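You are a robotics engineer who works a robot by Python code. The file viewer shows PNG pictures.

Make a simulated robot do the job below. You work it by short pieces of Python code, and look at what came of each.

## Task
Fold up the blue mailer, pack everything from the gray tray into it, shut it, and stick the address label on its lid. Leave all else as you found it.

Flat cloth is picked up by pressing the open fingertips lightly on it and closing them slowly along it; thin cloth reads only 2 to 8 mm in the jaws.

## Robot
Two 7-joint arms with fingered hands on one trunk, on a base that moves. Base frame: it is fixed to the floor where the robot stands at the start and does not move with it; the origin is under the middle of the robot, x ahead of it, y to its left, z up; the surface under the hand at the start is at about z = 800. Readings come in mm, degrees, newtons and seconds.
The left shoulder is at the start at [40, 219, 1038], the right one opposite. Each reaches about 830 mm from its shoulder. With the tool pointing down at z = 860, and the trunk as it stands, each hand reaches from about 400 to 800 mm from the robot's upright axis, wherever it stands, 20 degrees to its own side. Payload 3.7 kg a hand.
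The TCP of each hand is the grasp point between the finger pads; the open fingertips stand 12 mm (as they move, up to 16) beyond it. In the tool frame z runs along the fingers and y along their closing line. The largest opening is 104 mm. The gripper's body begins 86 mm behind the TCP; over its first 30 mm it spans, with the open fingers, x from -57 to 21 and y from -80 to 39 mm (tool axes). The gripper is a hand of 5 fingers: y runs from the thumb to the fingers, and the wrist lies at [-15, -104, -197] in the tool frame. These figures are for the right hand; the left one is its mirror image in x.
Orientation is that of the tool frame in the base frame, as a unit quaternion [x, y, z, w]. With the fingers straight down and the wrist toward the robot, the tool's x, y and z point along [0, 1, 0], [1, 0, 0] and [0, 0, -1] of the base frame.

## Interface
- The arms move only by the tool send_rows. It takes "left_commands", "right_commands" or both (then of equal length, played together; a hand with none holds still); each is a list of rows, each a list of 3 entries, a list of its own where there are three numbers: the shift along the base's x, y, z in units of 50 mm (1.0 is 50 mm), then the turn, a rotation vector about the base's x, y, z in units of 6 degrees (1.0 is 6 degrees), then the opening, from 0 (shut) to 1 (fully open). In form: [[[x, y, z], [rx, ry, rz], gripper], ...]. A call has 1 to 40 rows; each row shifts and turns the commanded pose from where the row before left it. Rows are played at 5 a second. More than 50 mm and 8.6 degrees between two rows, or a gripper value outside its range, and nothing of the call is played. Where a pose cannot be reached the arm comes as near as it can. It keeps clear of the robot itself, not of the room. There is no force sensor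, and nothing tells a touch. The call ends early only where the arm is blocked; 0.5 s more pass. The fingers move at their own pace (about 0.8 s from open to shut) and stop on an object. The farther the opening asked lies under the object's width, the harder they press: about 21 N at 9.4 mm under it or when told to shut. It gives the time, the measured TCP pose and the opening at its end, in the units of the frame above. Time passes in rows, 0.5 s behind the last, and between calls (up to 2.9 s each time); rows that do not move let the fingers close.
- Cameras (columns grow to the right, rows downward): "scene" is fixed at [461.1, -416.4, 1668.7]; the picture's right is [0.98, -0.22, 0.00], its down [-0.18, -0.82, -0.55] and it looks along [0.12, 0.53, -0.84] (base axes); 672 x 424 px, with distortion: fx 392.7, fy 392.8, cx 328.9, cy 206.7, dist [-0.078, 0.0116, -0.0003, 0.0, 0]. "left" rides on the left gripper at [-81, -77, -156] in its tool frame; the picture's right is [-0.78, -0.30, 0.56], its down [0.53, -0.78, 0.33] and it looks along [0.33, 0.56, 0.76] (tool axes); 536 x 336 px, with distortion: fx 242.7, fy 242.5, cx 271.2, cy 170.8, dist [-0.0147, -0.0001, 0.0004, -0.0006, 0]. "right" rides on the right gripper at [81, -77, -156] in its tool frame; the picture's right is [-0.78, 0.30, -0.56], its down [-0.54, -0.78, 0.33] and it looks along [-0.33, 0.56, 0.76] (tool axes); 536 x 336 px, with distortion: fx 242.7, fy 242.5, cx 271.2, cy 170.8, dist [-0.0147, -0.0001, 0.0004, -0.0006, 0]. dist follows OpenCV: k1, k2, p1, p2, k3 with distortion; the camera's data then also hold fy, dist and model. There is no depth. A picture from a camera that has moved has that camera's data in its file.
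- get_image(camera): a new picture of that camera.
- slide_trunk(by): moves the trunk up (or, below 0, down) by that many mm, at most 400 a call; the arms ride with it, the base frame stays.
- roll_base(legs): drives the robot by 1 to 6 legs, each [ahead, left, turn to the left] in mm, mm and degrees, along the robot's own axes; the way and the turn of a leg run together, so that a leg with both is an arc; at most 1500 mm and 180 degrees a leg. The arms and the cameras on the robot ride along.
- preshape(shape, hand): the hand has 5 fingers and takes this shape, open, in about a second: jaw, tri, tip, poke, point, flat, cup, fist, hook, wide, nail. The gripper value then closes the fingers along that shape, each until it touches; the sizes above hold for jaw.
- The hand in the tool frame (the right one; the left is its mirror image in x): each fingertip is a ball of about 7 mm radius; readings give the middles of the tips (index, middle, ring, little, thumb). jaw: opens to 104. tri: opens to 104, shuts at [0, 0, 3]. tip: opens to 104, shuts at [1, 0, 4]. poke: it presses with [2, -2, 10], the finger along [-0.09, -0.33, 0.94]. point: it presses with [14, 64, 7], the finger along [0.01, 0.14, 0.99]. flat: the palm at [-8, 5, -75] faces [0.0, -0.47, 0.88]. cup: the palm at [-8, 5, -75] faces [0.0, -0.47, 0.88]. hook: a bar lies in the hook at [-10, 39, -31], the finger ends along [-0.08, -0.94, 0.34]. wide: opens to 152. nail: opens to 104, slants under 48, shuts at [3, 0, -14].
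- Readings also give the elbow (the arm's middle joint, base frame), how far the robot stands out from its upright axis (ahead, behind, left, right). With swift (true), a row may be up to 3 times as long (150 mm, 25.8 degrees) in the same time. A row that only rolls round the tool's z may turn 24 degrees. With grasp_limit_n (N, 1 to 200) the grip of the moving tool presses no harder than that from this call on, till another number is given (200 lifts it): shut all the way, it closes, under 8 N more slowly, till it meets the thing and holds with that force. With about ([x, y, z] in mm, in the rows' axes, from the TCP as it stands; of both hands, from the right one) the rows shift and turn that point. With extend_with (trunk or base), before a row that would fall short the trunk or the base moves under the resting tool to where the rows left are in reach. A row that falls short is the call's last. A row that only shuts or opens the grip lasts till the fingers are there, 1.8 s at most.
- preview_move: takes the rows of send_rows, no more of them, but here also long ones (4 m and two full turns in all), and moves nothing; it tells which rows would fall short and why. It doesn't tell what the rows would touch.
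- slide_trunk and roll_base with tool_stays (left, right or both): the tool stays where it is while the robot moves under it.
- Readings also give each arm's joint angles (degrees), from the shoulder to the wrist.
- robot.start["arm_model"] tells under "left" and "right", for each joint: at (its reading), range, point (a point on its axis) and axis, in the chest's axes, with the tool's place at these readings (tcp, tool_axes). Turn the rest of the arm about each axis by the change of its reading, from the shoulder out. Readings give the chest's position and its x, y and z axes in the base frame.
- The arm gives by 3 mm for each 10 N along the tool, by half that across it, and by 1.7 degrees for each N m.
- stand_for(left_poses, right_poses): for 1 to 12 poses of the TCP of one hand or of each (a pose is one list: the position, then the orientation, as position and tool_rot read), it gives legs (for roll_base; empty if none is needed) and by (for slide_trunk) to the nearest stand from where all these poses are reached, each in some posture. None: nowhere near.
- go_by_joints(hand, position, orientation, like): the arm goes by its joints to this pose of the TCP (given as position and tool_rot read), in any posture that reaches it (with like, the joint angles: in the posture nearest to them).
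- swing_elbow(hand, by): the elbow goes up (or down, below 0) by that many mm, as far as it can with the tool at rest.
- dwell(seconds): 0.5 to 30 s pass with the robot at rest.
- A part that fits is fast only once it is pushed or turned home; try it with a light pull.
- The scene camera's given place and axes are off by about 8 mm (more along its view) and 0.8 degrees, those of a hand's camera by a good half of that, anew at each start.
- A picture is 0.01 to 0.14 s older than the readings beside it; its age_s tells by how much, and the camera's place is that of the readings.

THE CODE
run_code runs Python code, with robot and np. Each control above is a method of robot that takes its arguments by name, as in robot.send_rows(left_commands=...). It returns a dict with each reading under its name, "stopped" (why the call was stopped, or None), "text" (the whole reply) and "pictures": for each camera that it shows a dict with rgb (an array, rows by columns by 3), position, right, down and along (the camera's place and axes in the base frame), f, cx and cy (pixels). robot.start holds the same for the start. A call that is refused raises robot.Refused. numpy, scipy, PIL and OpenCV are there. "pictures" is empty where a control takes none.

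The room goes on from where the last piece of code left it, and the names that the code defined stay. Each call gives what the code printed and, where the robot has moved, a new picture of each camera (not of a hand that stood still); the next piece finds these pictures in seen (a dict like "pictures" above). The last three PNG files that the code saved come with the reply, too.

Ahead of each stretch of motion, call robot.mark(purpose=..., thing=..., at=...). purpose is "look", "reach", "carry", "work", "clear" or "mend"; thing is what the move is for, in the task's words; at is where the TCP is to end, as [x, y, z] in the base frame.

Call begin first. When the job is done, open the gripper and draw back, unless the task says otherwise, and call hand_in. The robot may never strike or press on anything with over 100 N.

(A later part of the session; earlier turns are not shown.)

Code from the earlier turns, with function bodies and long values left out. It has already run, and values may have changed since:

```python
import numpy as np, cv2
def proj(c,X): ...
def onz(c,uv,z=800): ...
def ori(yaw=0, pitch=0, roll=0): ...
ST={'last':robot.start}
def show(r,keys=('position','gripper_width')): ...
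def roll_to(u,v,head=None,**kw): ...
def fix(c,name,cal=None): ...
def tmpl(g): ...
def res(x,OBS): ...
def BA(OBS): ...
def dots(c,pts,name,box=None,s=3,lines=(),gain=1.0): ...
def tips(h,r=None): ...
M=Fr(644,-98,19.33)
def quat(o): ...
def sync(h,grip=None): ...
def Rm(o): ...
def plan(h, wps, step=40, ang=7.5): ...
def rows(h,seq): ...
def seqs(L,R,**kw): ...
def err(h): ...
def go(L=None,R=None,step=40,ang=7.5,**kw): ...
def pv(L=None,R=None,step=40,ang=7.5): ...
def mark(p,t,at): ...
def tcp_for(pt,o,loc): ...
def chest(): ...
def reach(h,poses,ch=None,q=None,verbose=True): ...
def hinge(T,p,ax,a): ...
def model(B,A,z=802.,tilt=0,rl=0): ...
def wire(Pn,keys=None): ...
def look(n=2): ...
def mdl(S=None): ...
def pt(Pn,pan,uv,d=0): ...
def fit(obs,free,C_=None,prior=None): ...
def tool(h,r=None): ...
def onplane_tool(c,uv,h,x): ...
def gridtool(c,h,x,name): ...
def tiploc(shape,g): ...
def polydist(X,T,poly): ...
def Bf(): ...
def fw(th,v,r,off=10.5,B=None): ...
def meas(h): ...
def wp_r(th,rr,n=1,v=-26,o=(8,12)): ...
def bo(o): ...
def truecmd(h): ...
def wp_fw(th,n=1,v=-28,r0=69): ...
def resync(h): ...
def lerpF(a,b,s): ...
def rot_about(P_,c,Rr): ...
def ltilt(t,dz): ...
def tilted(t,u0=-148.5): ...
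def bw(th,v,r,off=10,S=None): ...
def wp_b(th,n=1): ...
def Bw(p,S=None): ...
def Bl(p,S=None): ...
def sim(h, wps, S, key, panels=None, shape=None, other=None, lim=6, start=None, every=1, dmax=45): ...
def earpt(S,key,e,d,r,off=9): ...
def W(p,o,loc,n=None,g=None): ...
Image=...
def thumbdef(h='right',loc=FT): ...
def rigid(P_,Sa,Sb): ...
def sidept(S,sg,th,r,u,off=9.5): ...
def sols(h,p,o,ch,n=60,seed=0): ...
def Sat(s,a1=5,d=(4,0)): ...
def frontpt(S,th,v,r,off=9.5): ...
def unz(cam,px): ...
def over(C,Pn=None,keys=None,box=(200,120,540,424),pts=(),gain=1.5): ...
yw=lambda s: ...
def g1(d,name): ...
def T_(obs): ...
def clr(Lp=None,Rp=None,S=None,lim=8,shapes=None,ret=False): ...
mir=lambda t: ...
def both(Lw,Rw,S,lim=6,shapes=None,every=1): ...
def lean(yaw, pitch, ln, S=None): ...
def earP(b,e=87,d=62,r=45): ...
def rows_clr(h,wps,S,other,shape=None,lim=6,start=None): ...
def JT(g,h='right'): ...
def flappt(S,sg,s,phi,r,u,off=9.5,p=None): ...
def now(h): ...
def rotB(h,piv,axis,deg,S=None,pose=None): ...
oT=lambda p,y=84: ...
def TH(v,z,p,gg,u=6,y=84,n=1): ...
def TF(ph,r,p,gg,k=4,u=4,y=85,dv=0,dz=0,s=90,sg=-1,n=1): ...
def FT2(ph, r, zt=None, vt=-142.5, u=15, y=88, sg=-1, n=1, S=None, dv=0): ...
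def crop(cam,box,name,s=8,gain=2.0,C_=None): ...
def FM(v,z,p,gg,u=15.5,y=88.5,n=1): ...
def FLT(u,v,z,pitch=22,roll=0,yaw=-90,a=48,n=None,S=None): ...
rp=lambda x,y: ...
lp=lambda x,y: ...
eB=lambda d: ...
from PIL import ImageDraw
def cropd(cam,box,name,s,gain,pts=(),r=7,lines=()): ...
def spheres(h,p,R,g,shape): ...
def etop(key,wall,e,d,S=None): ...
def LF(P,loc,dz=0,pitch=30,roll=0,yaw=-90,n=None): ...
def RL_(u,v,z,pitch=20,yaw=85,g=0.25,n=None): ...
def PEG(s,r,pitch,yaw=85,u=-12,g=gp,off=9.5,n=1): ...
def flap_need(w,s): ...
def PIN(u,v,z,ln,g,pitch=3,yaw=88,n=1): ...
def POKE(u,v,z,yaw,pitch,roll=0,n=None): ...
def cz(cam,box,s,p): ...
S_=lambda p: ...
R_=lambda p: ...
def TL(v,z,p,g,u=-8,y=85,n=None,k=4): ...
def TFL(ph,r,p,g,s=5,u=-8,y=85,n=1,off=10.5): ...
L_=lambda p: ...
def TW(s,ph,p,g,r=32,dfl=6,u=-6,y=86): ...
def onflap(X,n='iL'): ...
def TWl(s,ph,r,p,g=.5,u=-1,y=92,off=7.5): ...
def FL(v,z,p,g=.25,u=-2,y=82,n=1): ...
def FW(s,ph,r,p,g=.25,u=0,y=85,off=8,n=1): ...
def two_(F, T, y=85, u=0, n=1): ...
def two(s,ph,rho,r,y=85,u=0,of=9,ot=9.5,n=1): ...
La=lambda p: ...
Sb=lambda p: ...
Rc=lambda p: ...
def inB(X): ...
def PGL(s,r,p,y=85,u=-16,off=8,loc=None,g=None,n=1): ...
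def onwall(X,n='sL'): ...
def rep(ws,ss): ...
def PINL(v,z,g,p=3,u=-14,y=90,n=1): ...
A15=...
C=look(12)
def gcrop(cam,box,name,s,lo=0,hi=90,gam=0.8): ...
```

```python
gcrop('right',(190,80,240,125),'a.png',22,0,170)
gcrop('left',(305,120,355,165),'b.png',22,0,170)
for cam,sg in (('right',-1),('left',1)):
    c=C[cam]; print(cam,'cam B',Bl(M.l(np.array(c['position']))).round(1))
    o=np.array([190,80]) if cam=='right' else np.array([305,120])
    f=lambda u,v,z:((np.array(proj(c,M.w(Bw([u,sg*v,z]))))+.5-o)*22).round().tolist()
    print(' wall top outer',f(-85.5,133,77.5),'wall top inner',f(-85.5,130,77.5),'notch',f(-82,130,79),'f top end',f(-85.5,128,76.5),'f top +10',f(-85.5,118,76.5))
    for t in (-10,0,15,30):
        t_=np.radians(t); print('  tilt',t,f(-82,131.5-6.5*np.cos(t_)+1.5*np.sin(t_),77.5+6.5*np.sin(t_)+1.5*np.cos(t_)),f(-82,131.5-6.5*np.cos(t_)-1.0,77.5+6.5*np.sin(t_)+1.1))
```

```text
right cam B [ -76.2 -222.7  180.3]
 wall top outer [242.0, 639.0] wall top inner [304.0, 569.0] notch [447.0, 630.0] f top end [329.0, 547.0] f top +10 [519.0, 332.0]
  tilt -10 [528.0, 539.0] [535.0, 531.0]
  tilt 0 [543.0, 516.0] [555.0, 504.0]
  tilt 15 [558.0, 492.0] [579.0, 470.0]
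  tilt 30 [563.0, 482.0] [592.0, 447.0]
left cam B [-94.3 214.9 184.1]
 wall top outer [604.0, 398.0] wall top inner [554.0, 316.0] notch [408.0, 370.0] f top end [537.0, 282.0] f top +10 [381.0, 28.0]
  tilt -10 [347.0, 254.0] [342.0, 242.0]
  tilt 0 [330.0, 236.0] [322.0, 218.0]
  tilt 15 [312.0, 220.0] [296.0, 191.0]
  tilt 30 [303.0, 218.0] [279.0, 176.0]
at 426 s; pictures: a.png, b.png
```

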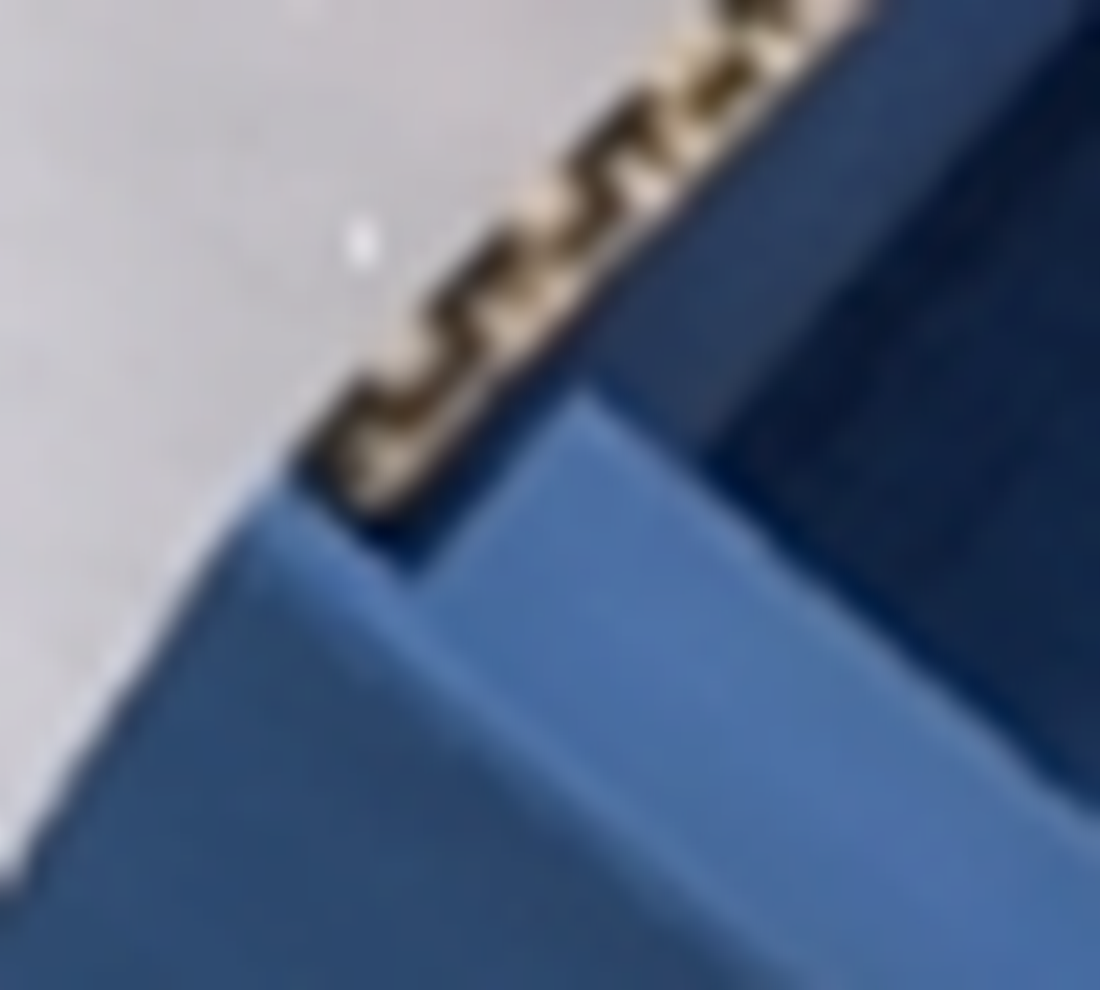

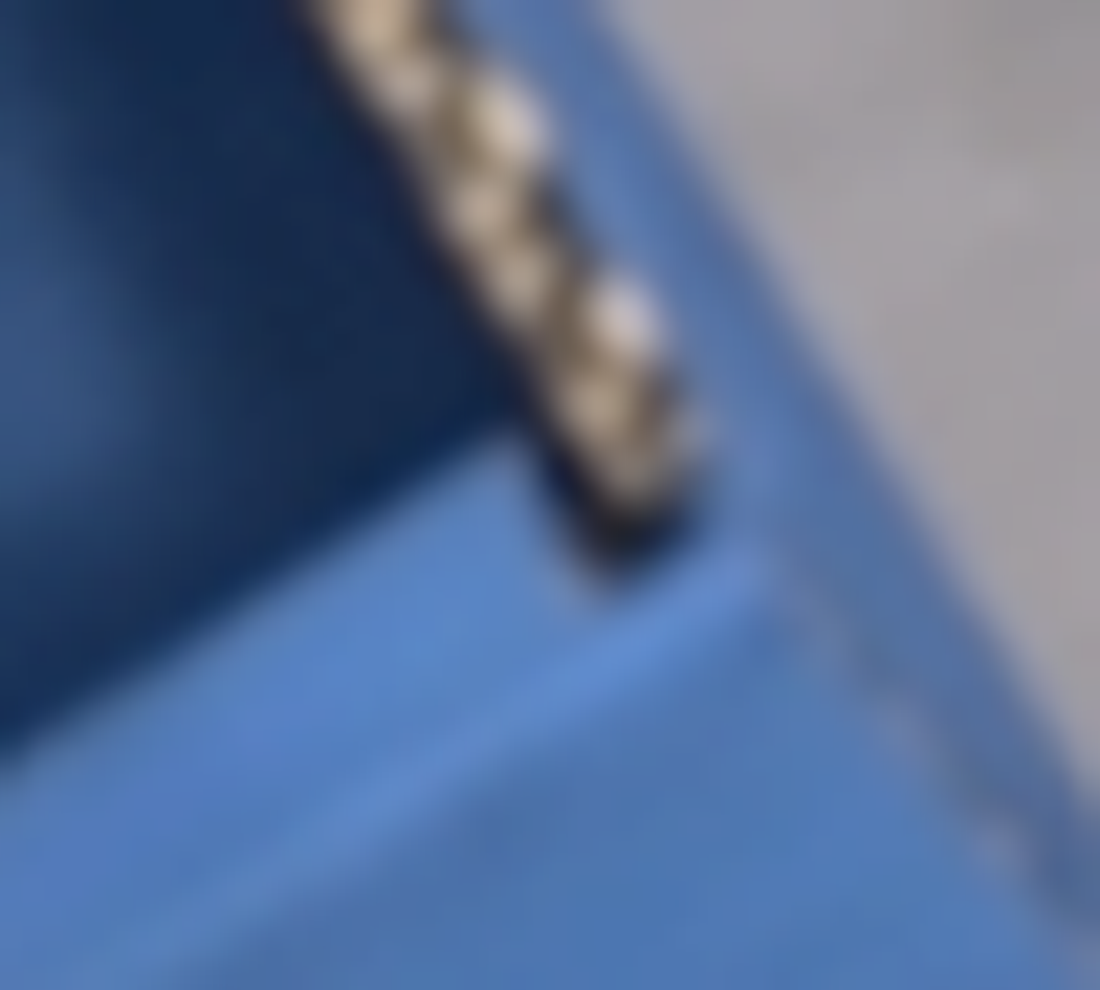

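```python
A16=[PINL(131,26,0,1),PINL(135,26,0,-1),PINL(135,26,0,-1)]
mark('work','left side flap of the mailer',A16[-1][0])
r=go(L=A16)
print(Bl(M.l(tips('left'))).round(1)); print(np.array(ST['last']['left_fingertips']).round(1).tolist()); print(np.array(ST['last']['right_fingertips']).round(1).tolist(),err('right'))
C=look(3)
crop('scene',(260,245,380,345),'b.png',10,3.0)
crop('right',(260,0,410,130),'c.png',8,4)
crop('left',(230,100,400,260),'a.png',7,2.2)
```

```text
t 426.6 stopped None base [-3.9, -332.2, 18.8] chest [-1.8, -332.2, 1036.3]
  left M [-132.6   89.6  830.5] w 23.7 jaw q [69, 24, -49, 68, 89, -89, -55]
  right M [-123.7 -166.9  831.2] w 7.7 jaw q [74, 30, -56, 60, 102, -88, -68]
  err left [ 1.  -6.4  2. ] [-1.  -0.1 -0.6] tips [[-139.7, 71.3, 827.8], [-122.2, 69.4, 827.5], [-132.7, 105.8, 828.4]]
[[-19.9 110.3  25.3]
 [ -2.4 108.6  25. ]
 [ 14.5 109.8  27.2]
 [ 29.  111.3  40.4]
 [-13.2 144.8  25.9]]
[[-6.7, 18.4, 2.7], [10.8, 19.9, 3.0], [27.7, 18.5, 0.9], [42.2, 16.9, -12.3], [-0.4, -16.2, 2.1]]
[[5.9, 14.2, 3.3], [-10.6, 14.0, 1.7], [-26.9, 12.6, -0.6], [-42.1, 12.7, -13.2], [0.1, -4.9, 2.4]] (array([-1.4,  4.9, -1.3]), array([ 0.5, -0.1,  0.3]))
at 427 s; pictures: scene, right, left, b.png, c.png, a.png
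```

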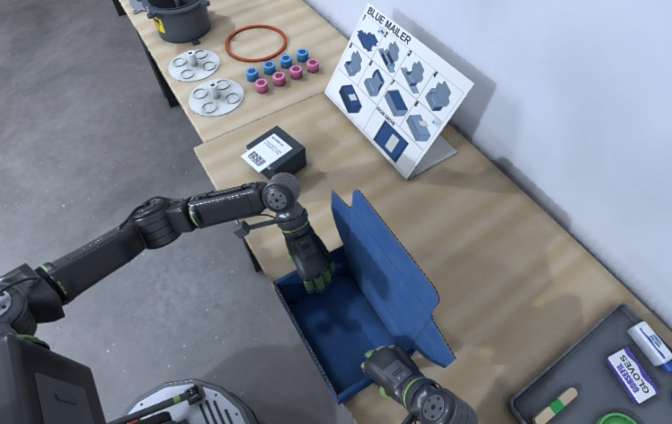

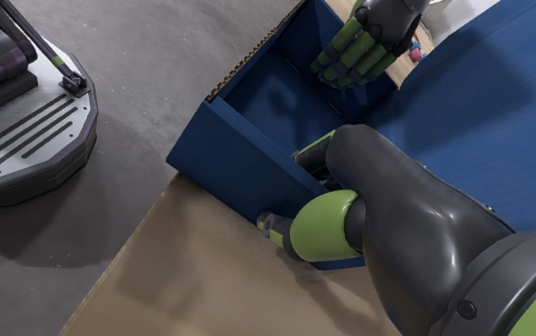

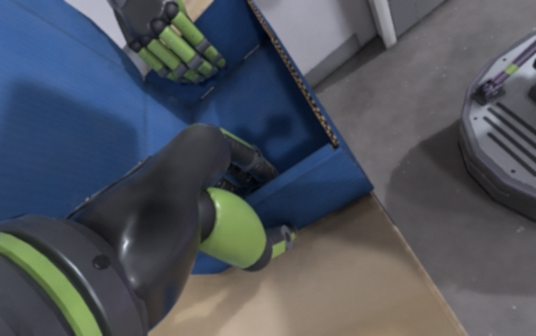

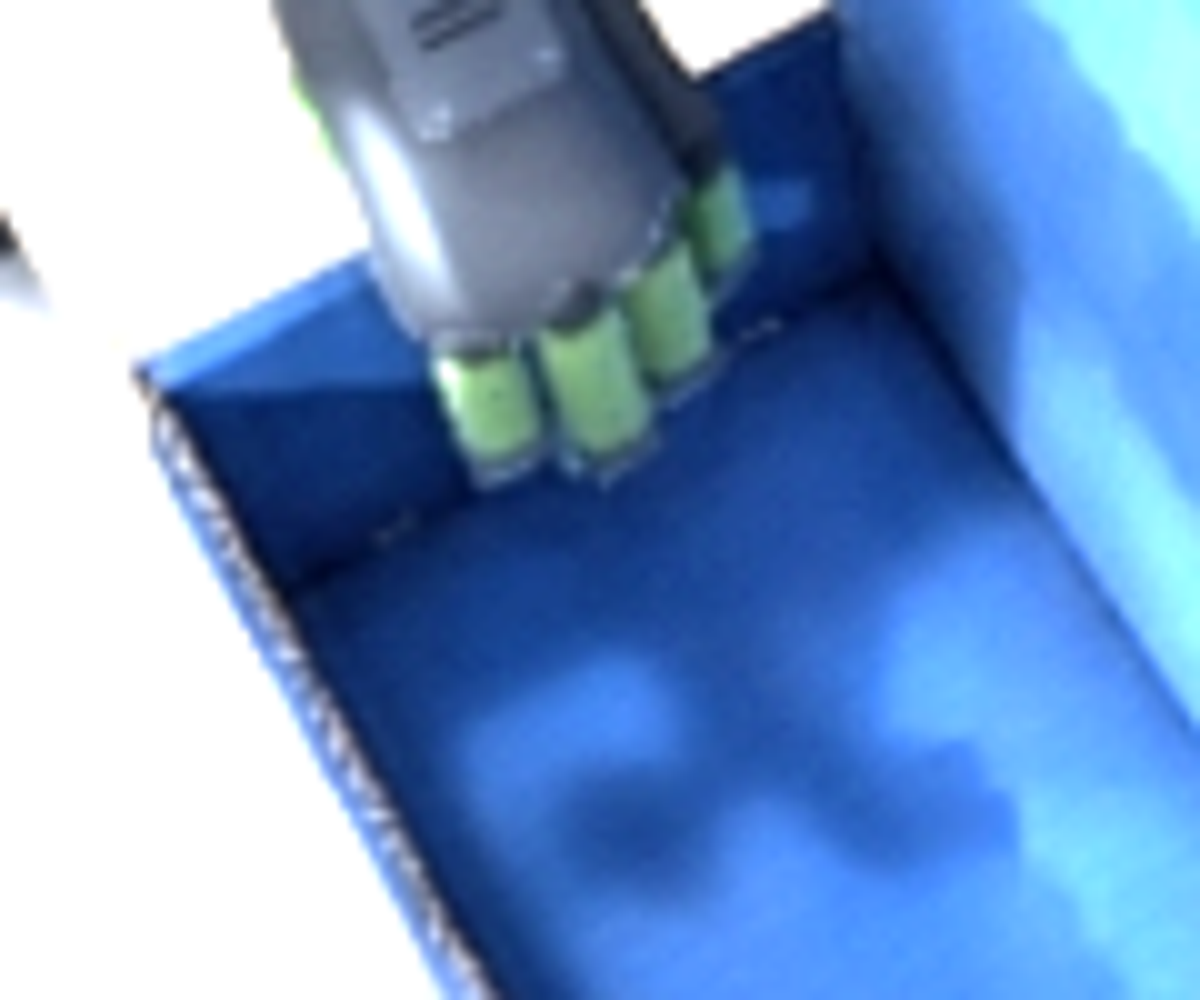

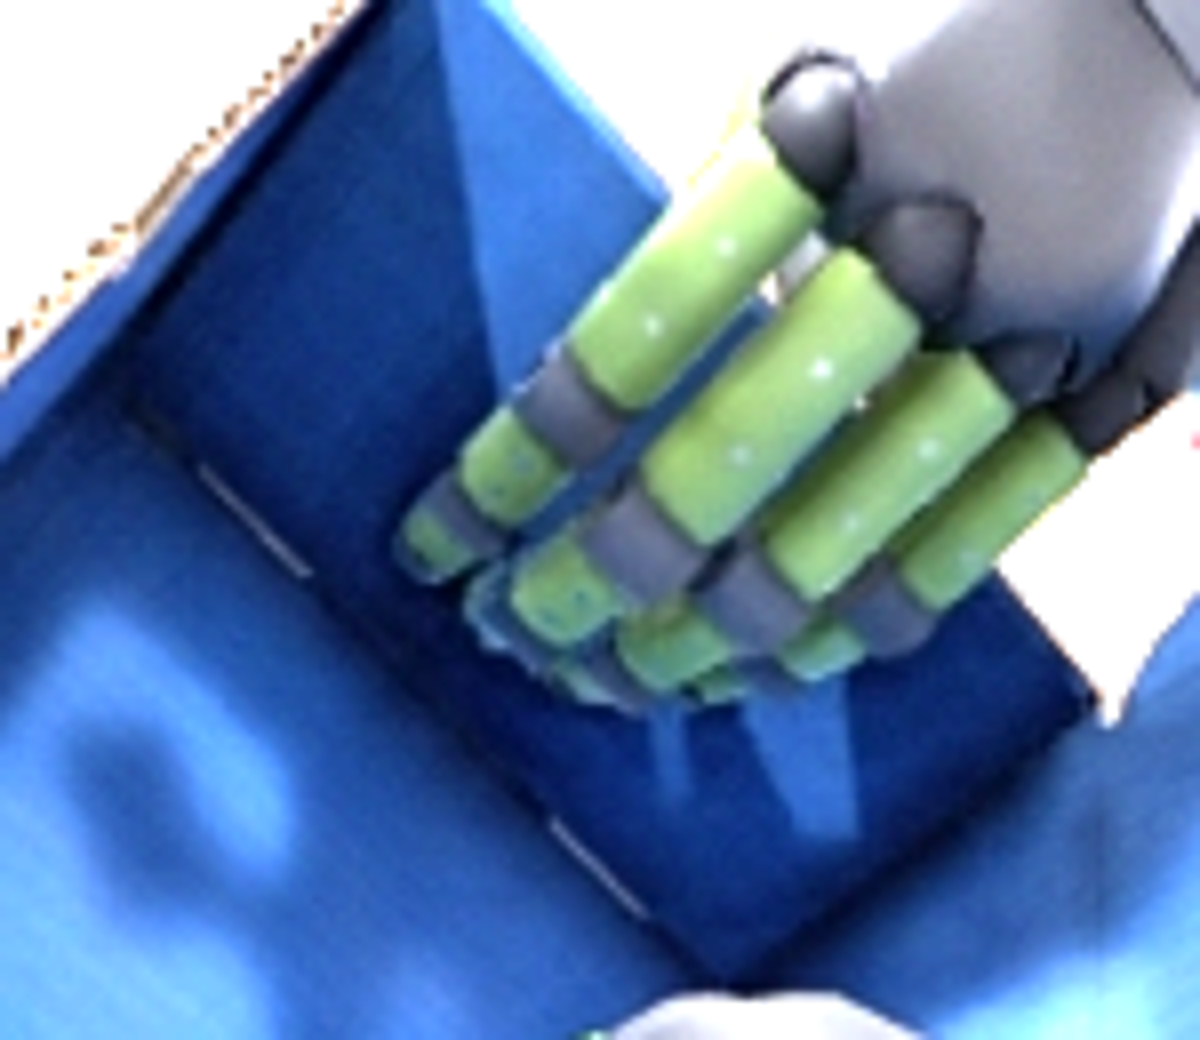

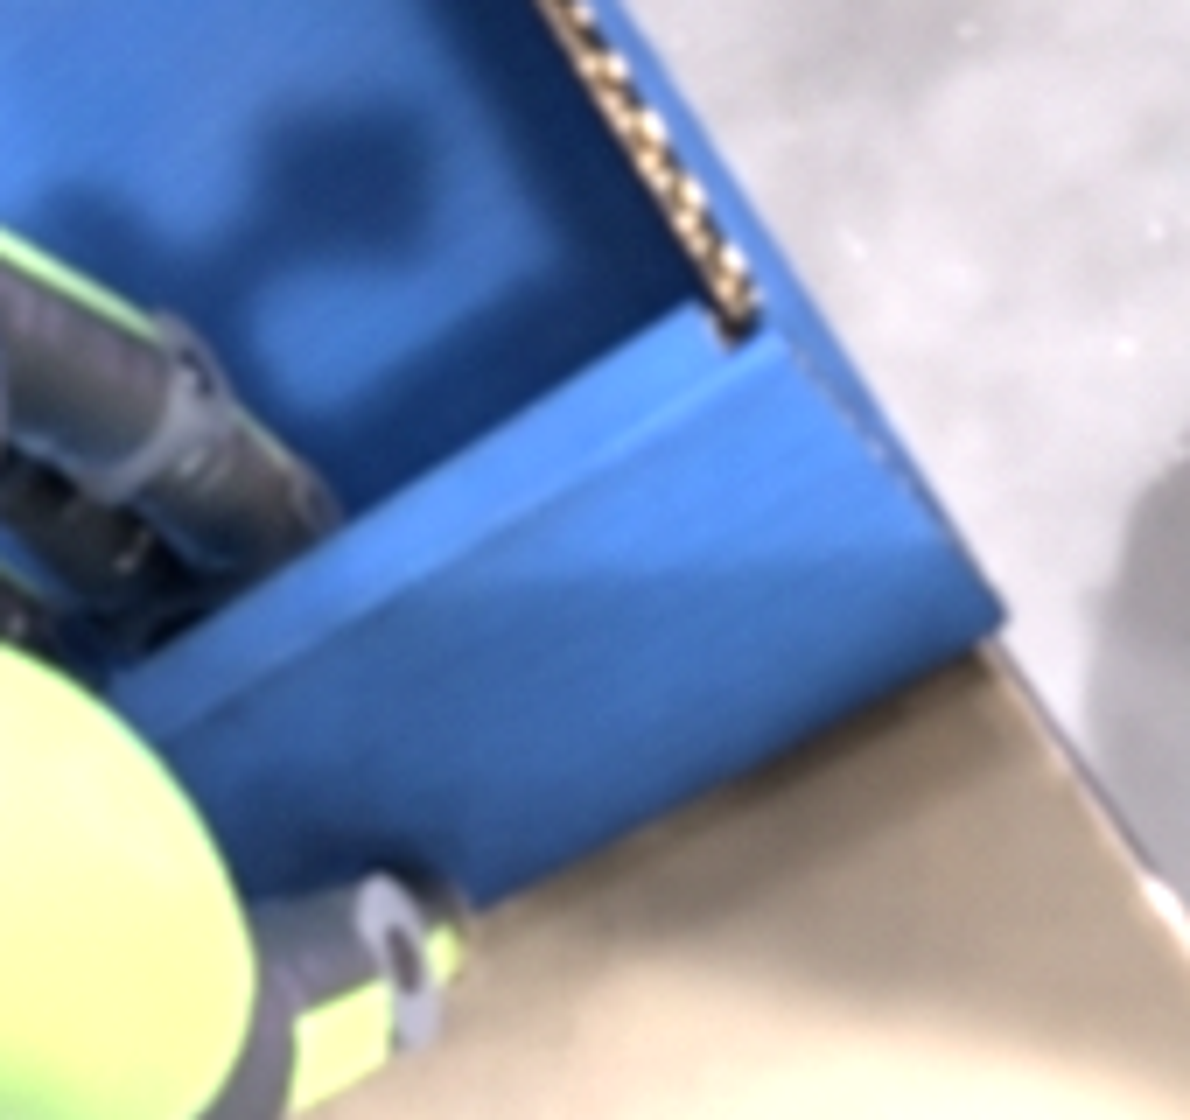

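```python
A17=[PINL(123,27,0,3),PINL(121,28,.3,5),PINL(117,30,.5,8),PINL(117,30,.5,8)]
mark('clear','left side flap of the mailer',A17[-1][0])
r=go(L=A17)
print(Bl(M.l(tips('left'))).round(1)); print(np.array(ST['last']['left_fingertips']).round(1).tolist()); print(err('right'))
C=look(3)
crop('scene',(250,235,380,345),'b.png',9,3.0)
crop('right',(260,0,410,130),'c.png',8,4)
crop('left',(230,100,400,260),'a.png',7,2.2)
```

```text
t 428.6 stopped None base [-3.9, -332.2, 18.8] chest [-1.8, -332.1, 1036.3]
  left M [-133.5   77.9  832.6] w 53.1 jaw q [65, 24, -45, 68, 93, -86, -56]
  right M [-123.8 -171.2  832.9] w 6.8 jaw q [74, 30, -56, 60, 102, -89, -68]
  err left [ 0.2 -0.   0.1] [ 0.1  0.  -0. ] tips [[-140.0, 43.5, 832.8], [-122.5, 44.2, 831.6], [-133.2, 112.4, 824.7]]
[[-19.9  82.5  30.3]
 [ -2.4  83.4  29.1]
 [ 14.4  83.7  34.6]
 [ 29.1  83.1  46.7]
 [-13.8 151.5  22.2]]
[[-6.1, 34.2, 4.5], [11.4, 33.1, 5.6], [28.2, 33.6, 0.1], [42.9, 35.8, -11.8], [0.0, -35.3, 3.1]]
(array([-1.5,  0.6,  0.4]), array([ 0.1, -0. ,  0.2]))
at 429 s; pictures: scene, right, left, b.png, c.png, a.png
```

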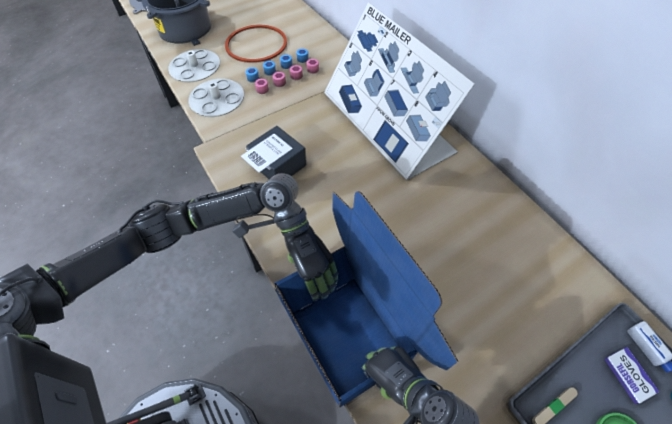

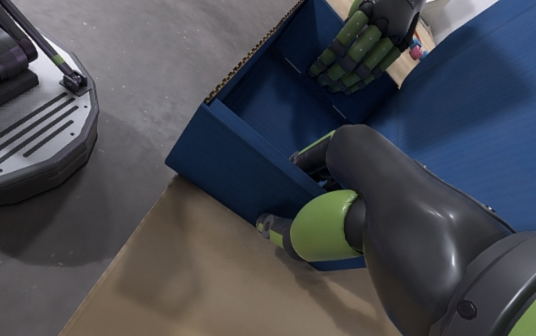

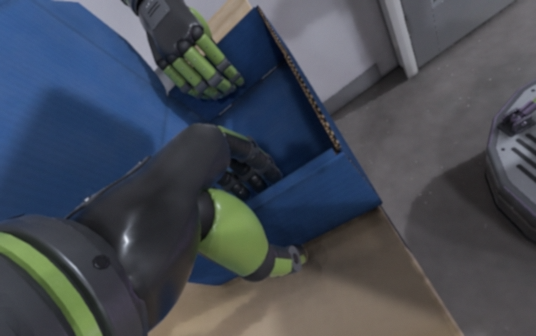

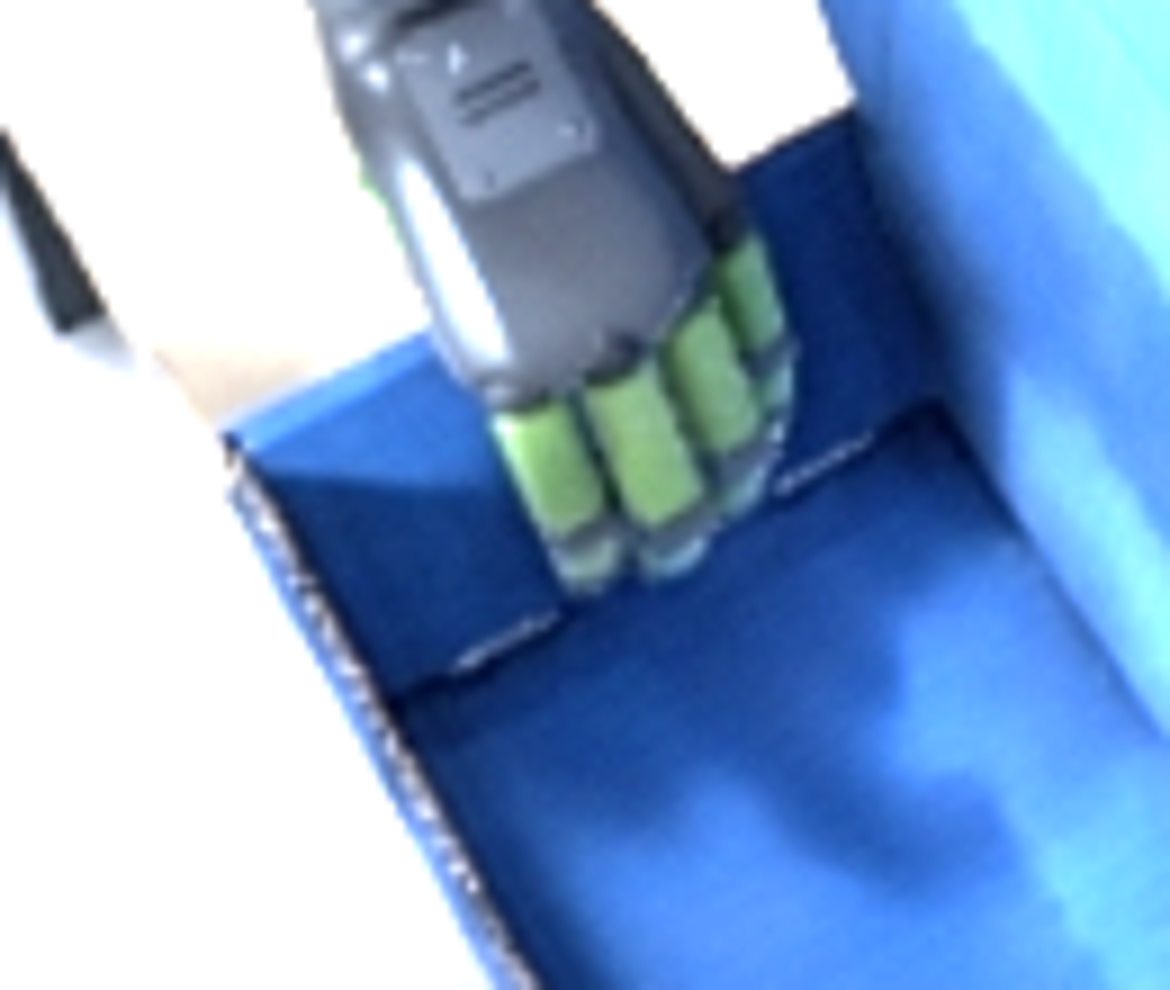

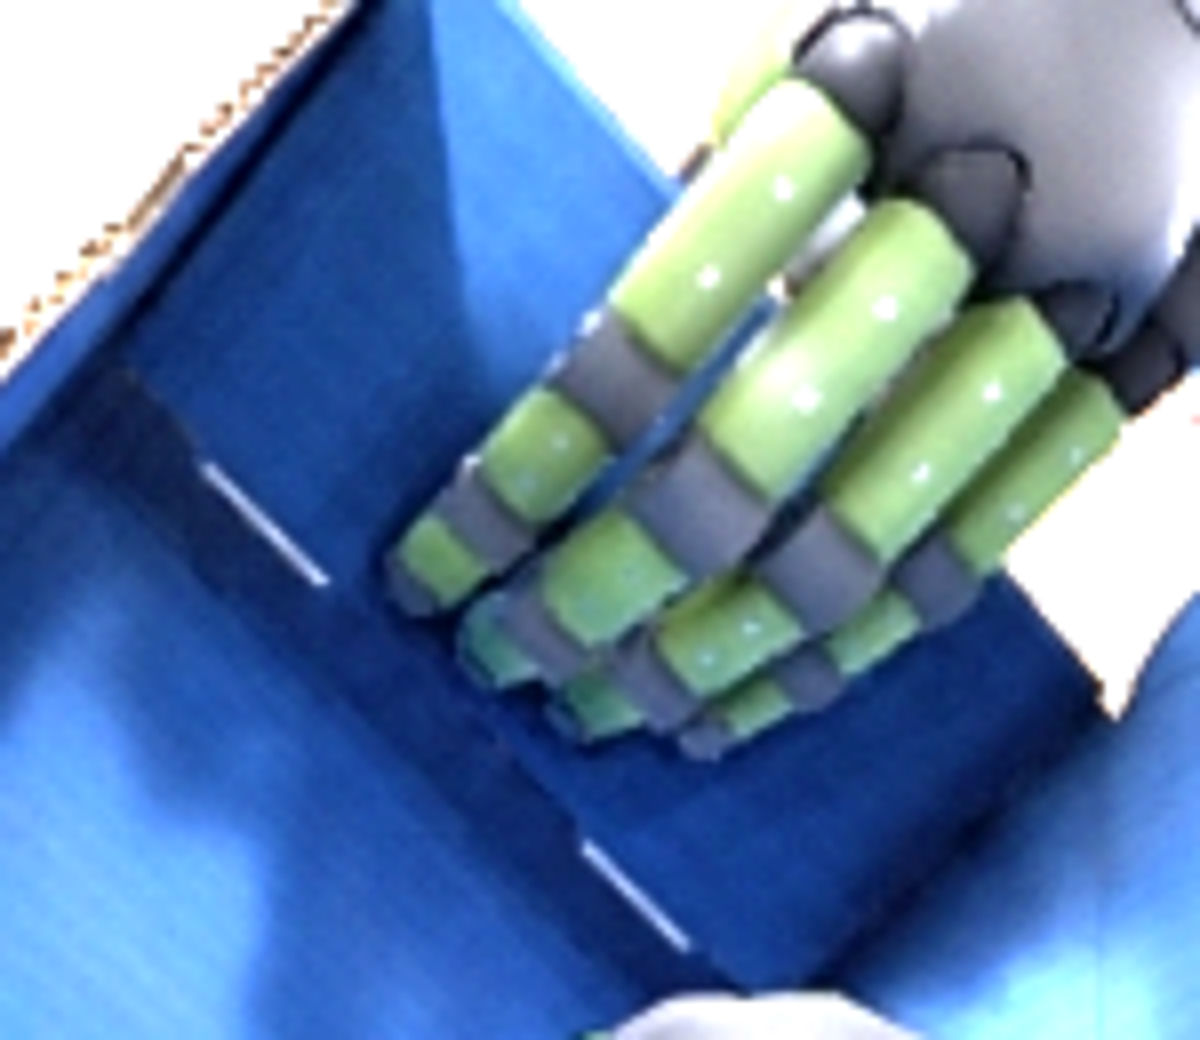

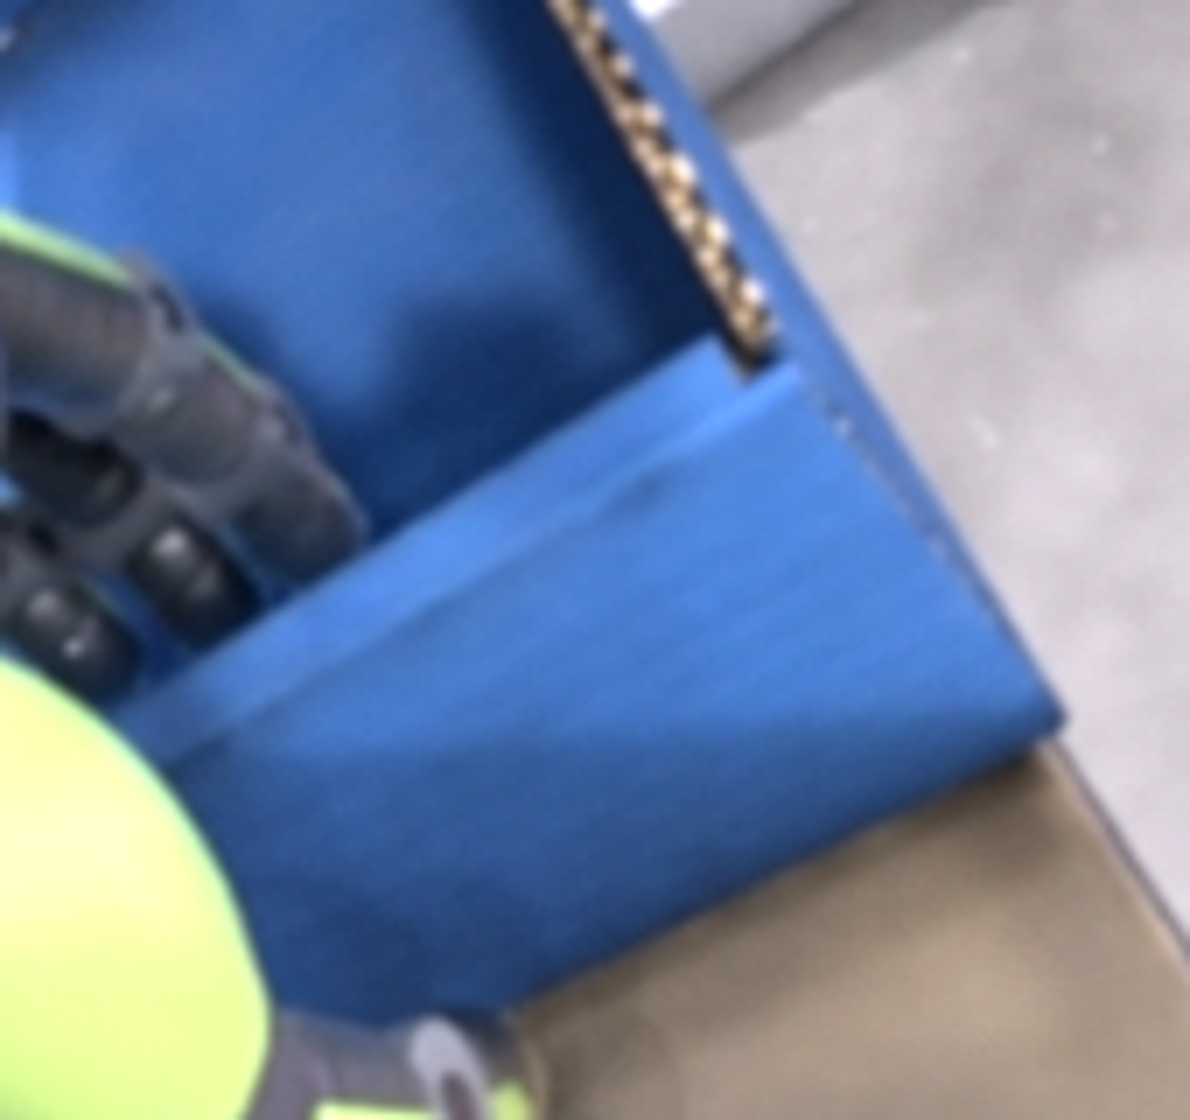

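```python
C=look(10)
gcrop('right',(190,80,240,125),'a.png',22,0,170)
gcrop('left',(195,35,305,130),'b.png',10,0,100)
gcrop('left',(305,125,355,170),'c.png',22,0,170)
print(np.array(ST['last']['right_fingertips']).round(1).tolist())
```

```text
[[5.1, 13.3, 4.6], [-9.3, 11.7, 1.9], [-26.9, 12.6, -0.6], [-42.1, 12.7, -13.2], [0.0, -5.5, 2.6]]
at 429 s; pictures: a.png, b.png, c.png
```

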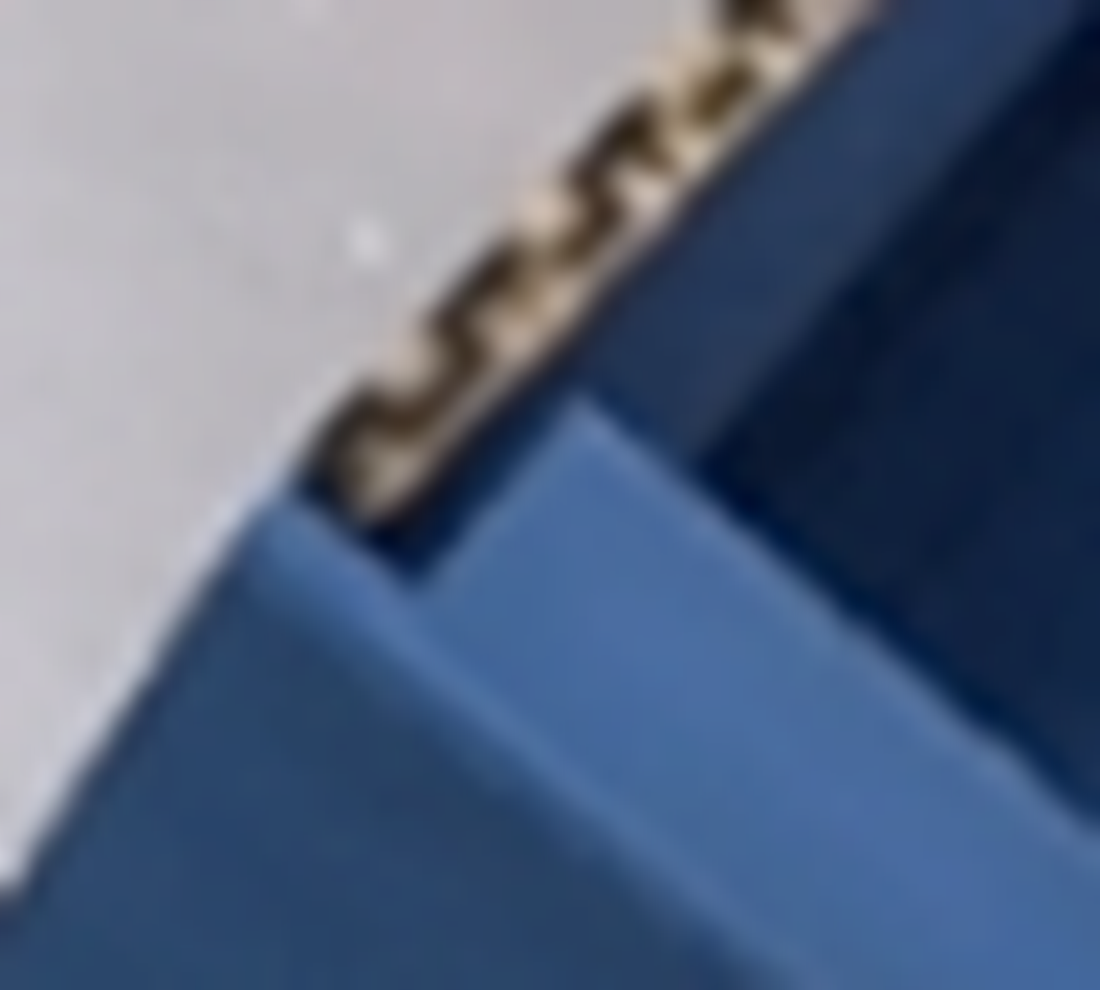

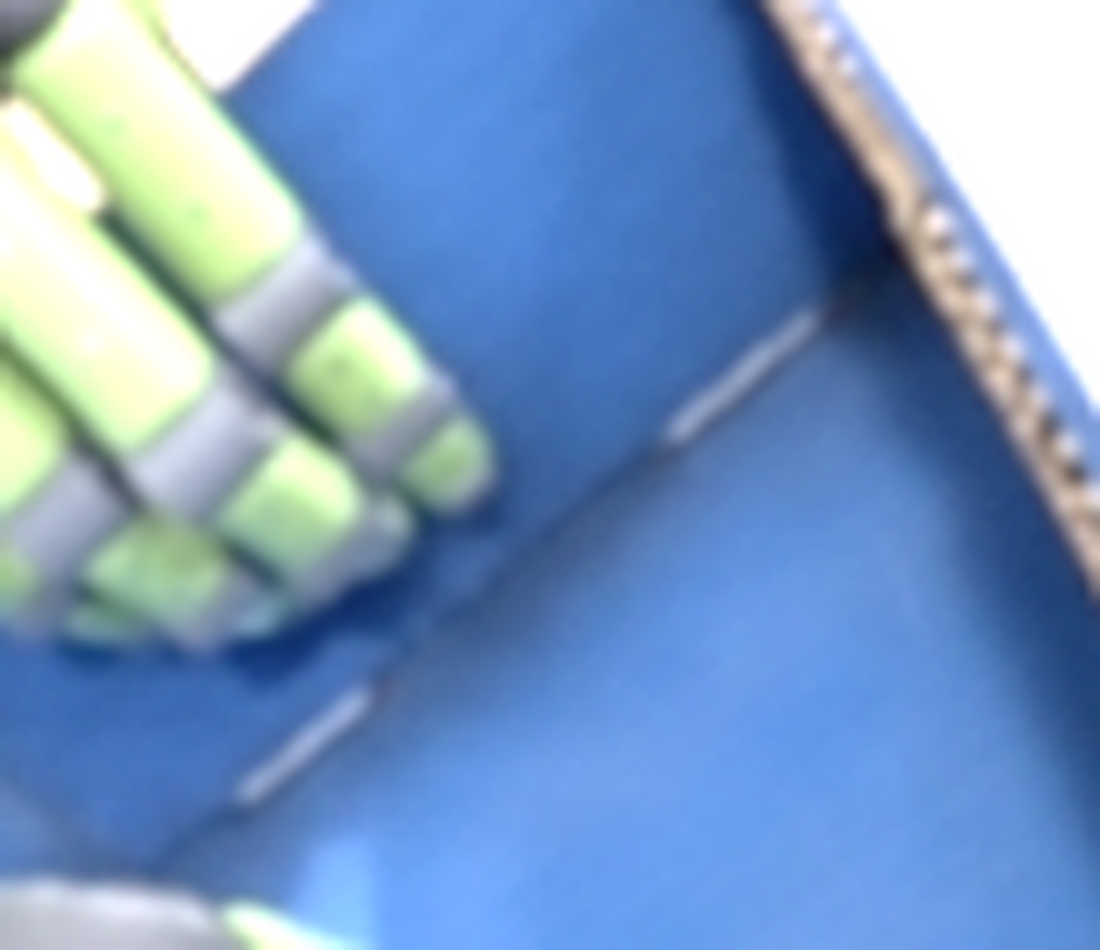

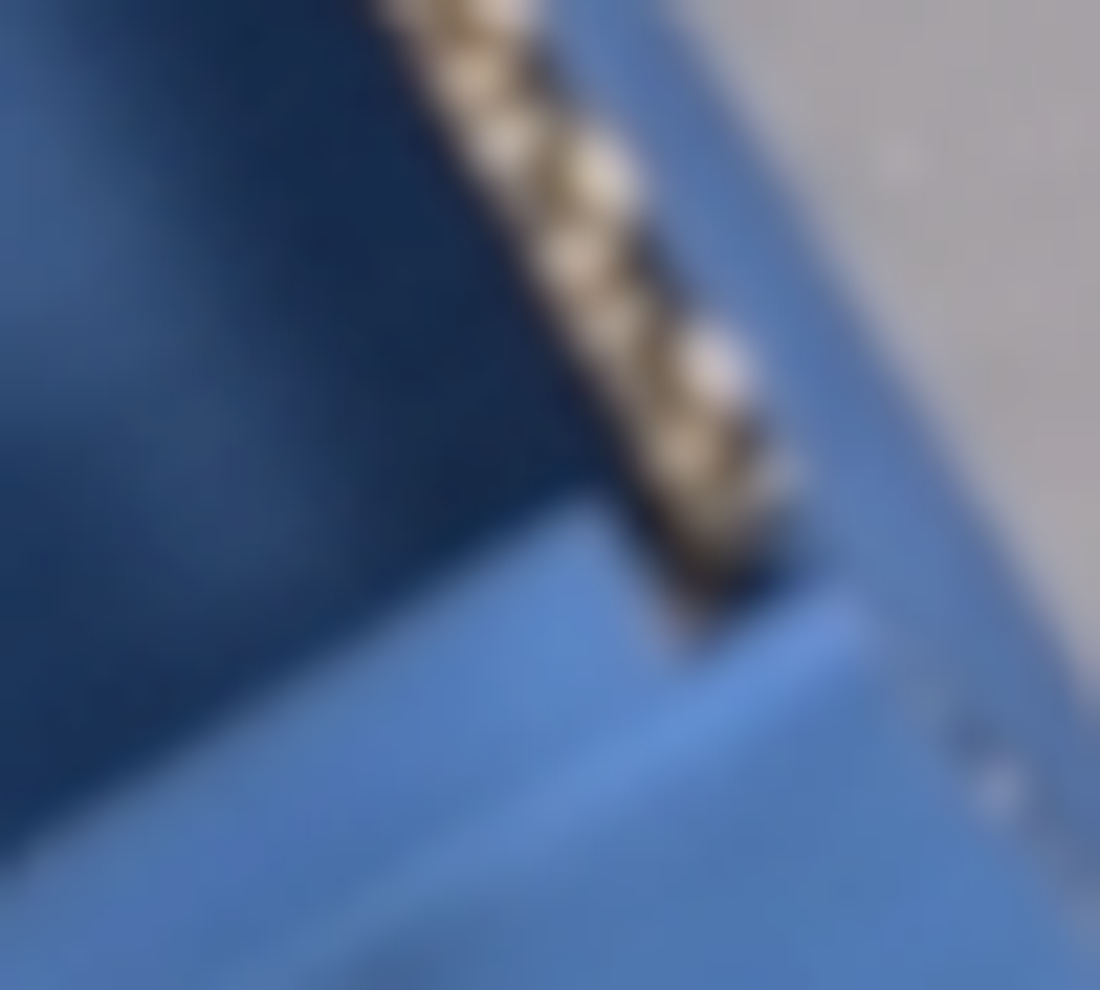

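```python
def gcropd(cam,box,name,s,hi,lines,cols=None):
    im=C[cam]['rgb'].astype(float)[box[1]:box[3],box[0]:box[2]]
    I=Image.fromarray((np.clip(im/hi,0,1)**0.8*255).astype(np.uint8)).resize(((box[2]-box[0])*s,(box[3]-box[1])*s),Image.LANCZOS); d=ImageDraw.Draw(I)
    f=lambda P:tuple((np.array(proj(C[cam],M.w(P)))+0.5-box[:2])*s)
    for i,L in enumerate(lines): d.line([f(Bw(P)) for P in L],fill=(cols[i] if cols else (255,255,0)))
    I.save(name)
def prof(sg,u,t):
    t=np.radians(t); h2=np.array([131.5-6.5*np.cos(t),77.5+6.5*np.sin(t)])
    P=[(133,60),(133,78),(131.5,79),(h2[0]+0.3,h2[1]+1.5),(h2[0]-1.5,h2[1]),(h2[0]-1.5,60)]
    return [[u,sg*a,b] for a,b in P]
Y,Rr,G=(255,255,0),(255,0,0),(0,255,0)
gcropd('left',(225,0,285,50),'a.png',20,190,[prof(-1,-82,0),prof(-1,-82,30),[[-85.5,-128,76.5],[-85.5,-60,76.5]]],[Y,Rr,G])
gcropd('left',(150,60,200,110),'b.png',20,190,[prof(-1,82,0),prof(-1,82,30),[[85.5,-128,76.5],[85.5,-60,76.5]]],[Y,Rr,G])
gcropd('right',(370,55,420,105),'c.png',20,190,[prof(1,82,0),prof(1,82,30),[[85.5,128,76.5],[85.5,60,76.5]]],[Y,Rr,G])
```

```text
at 429 s; pictures: a.png, b.png, c.png
```

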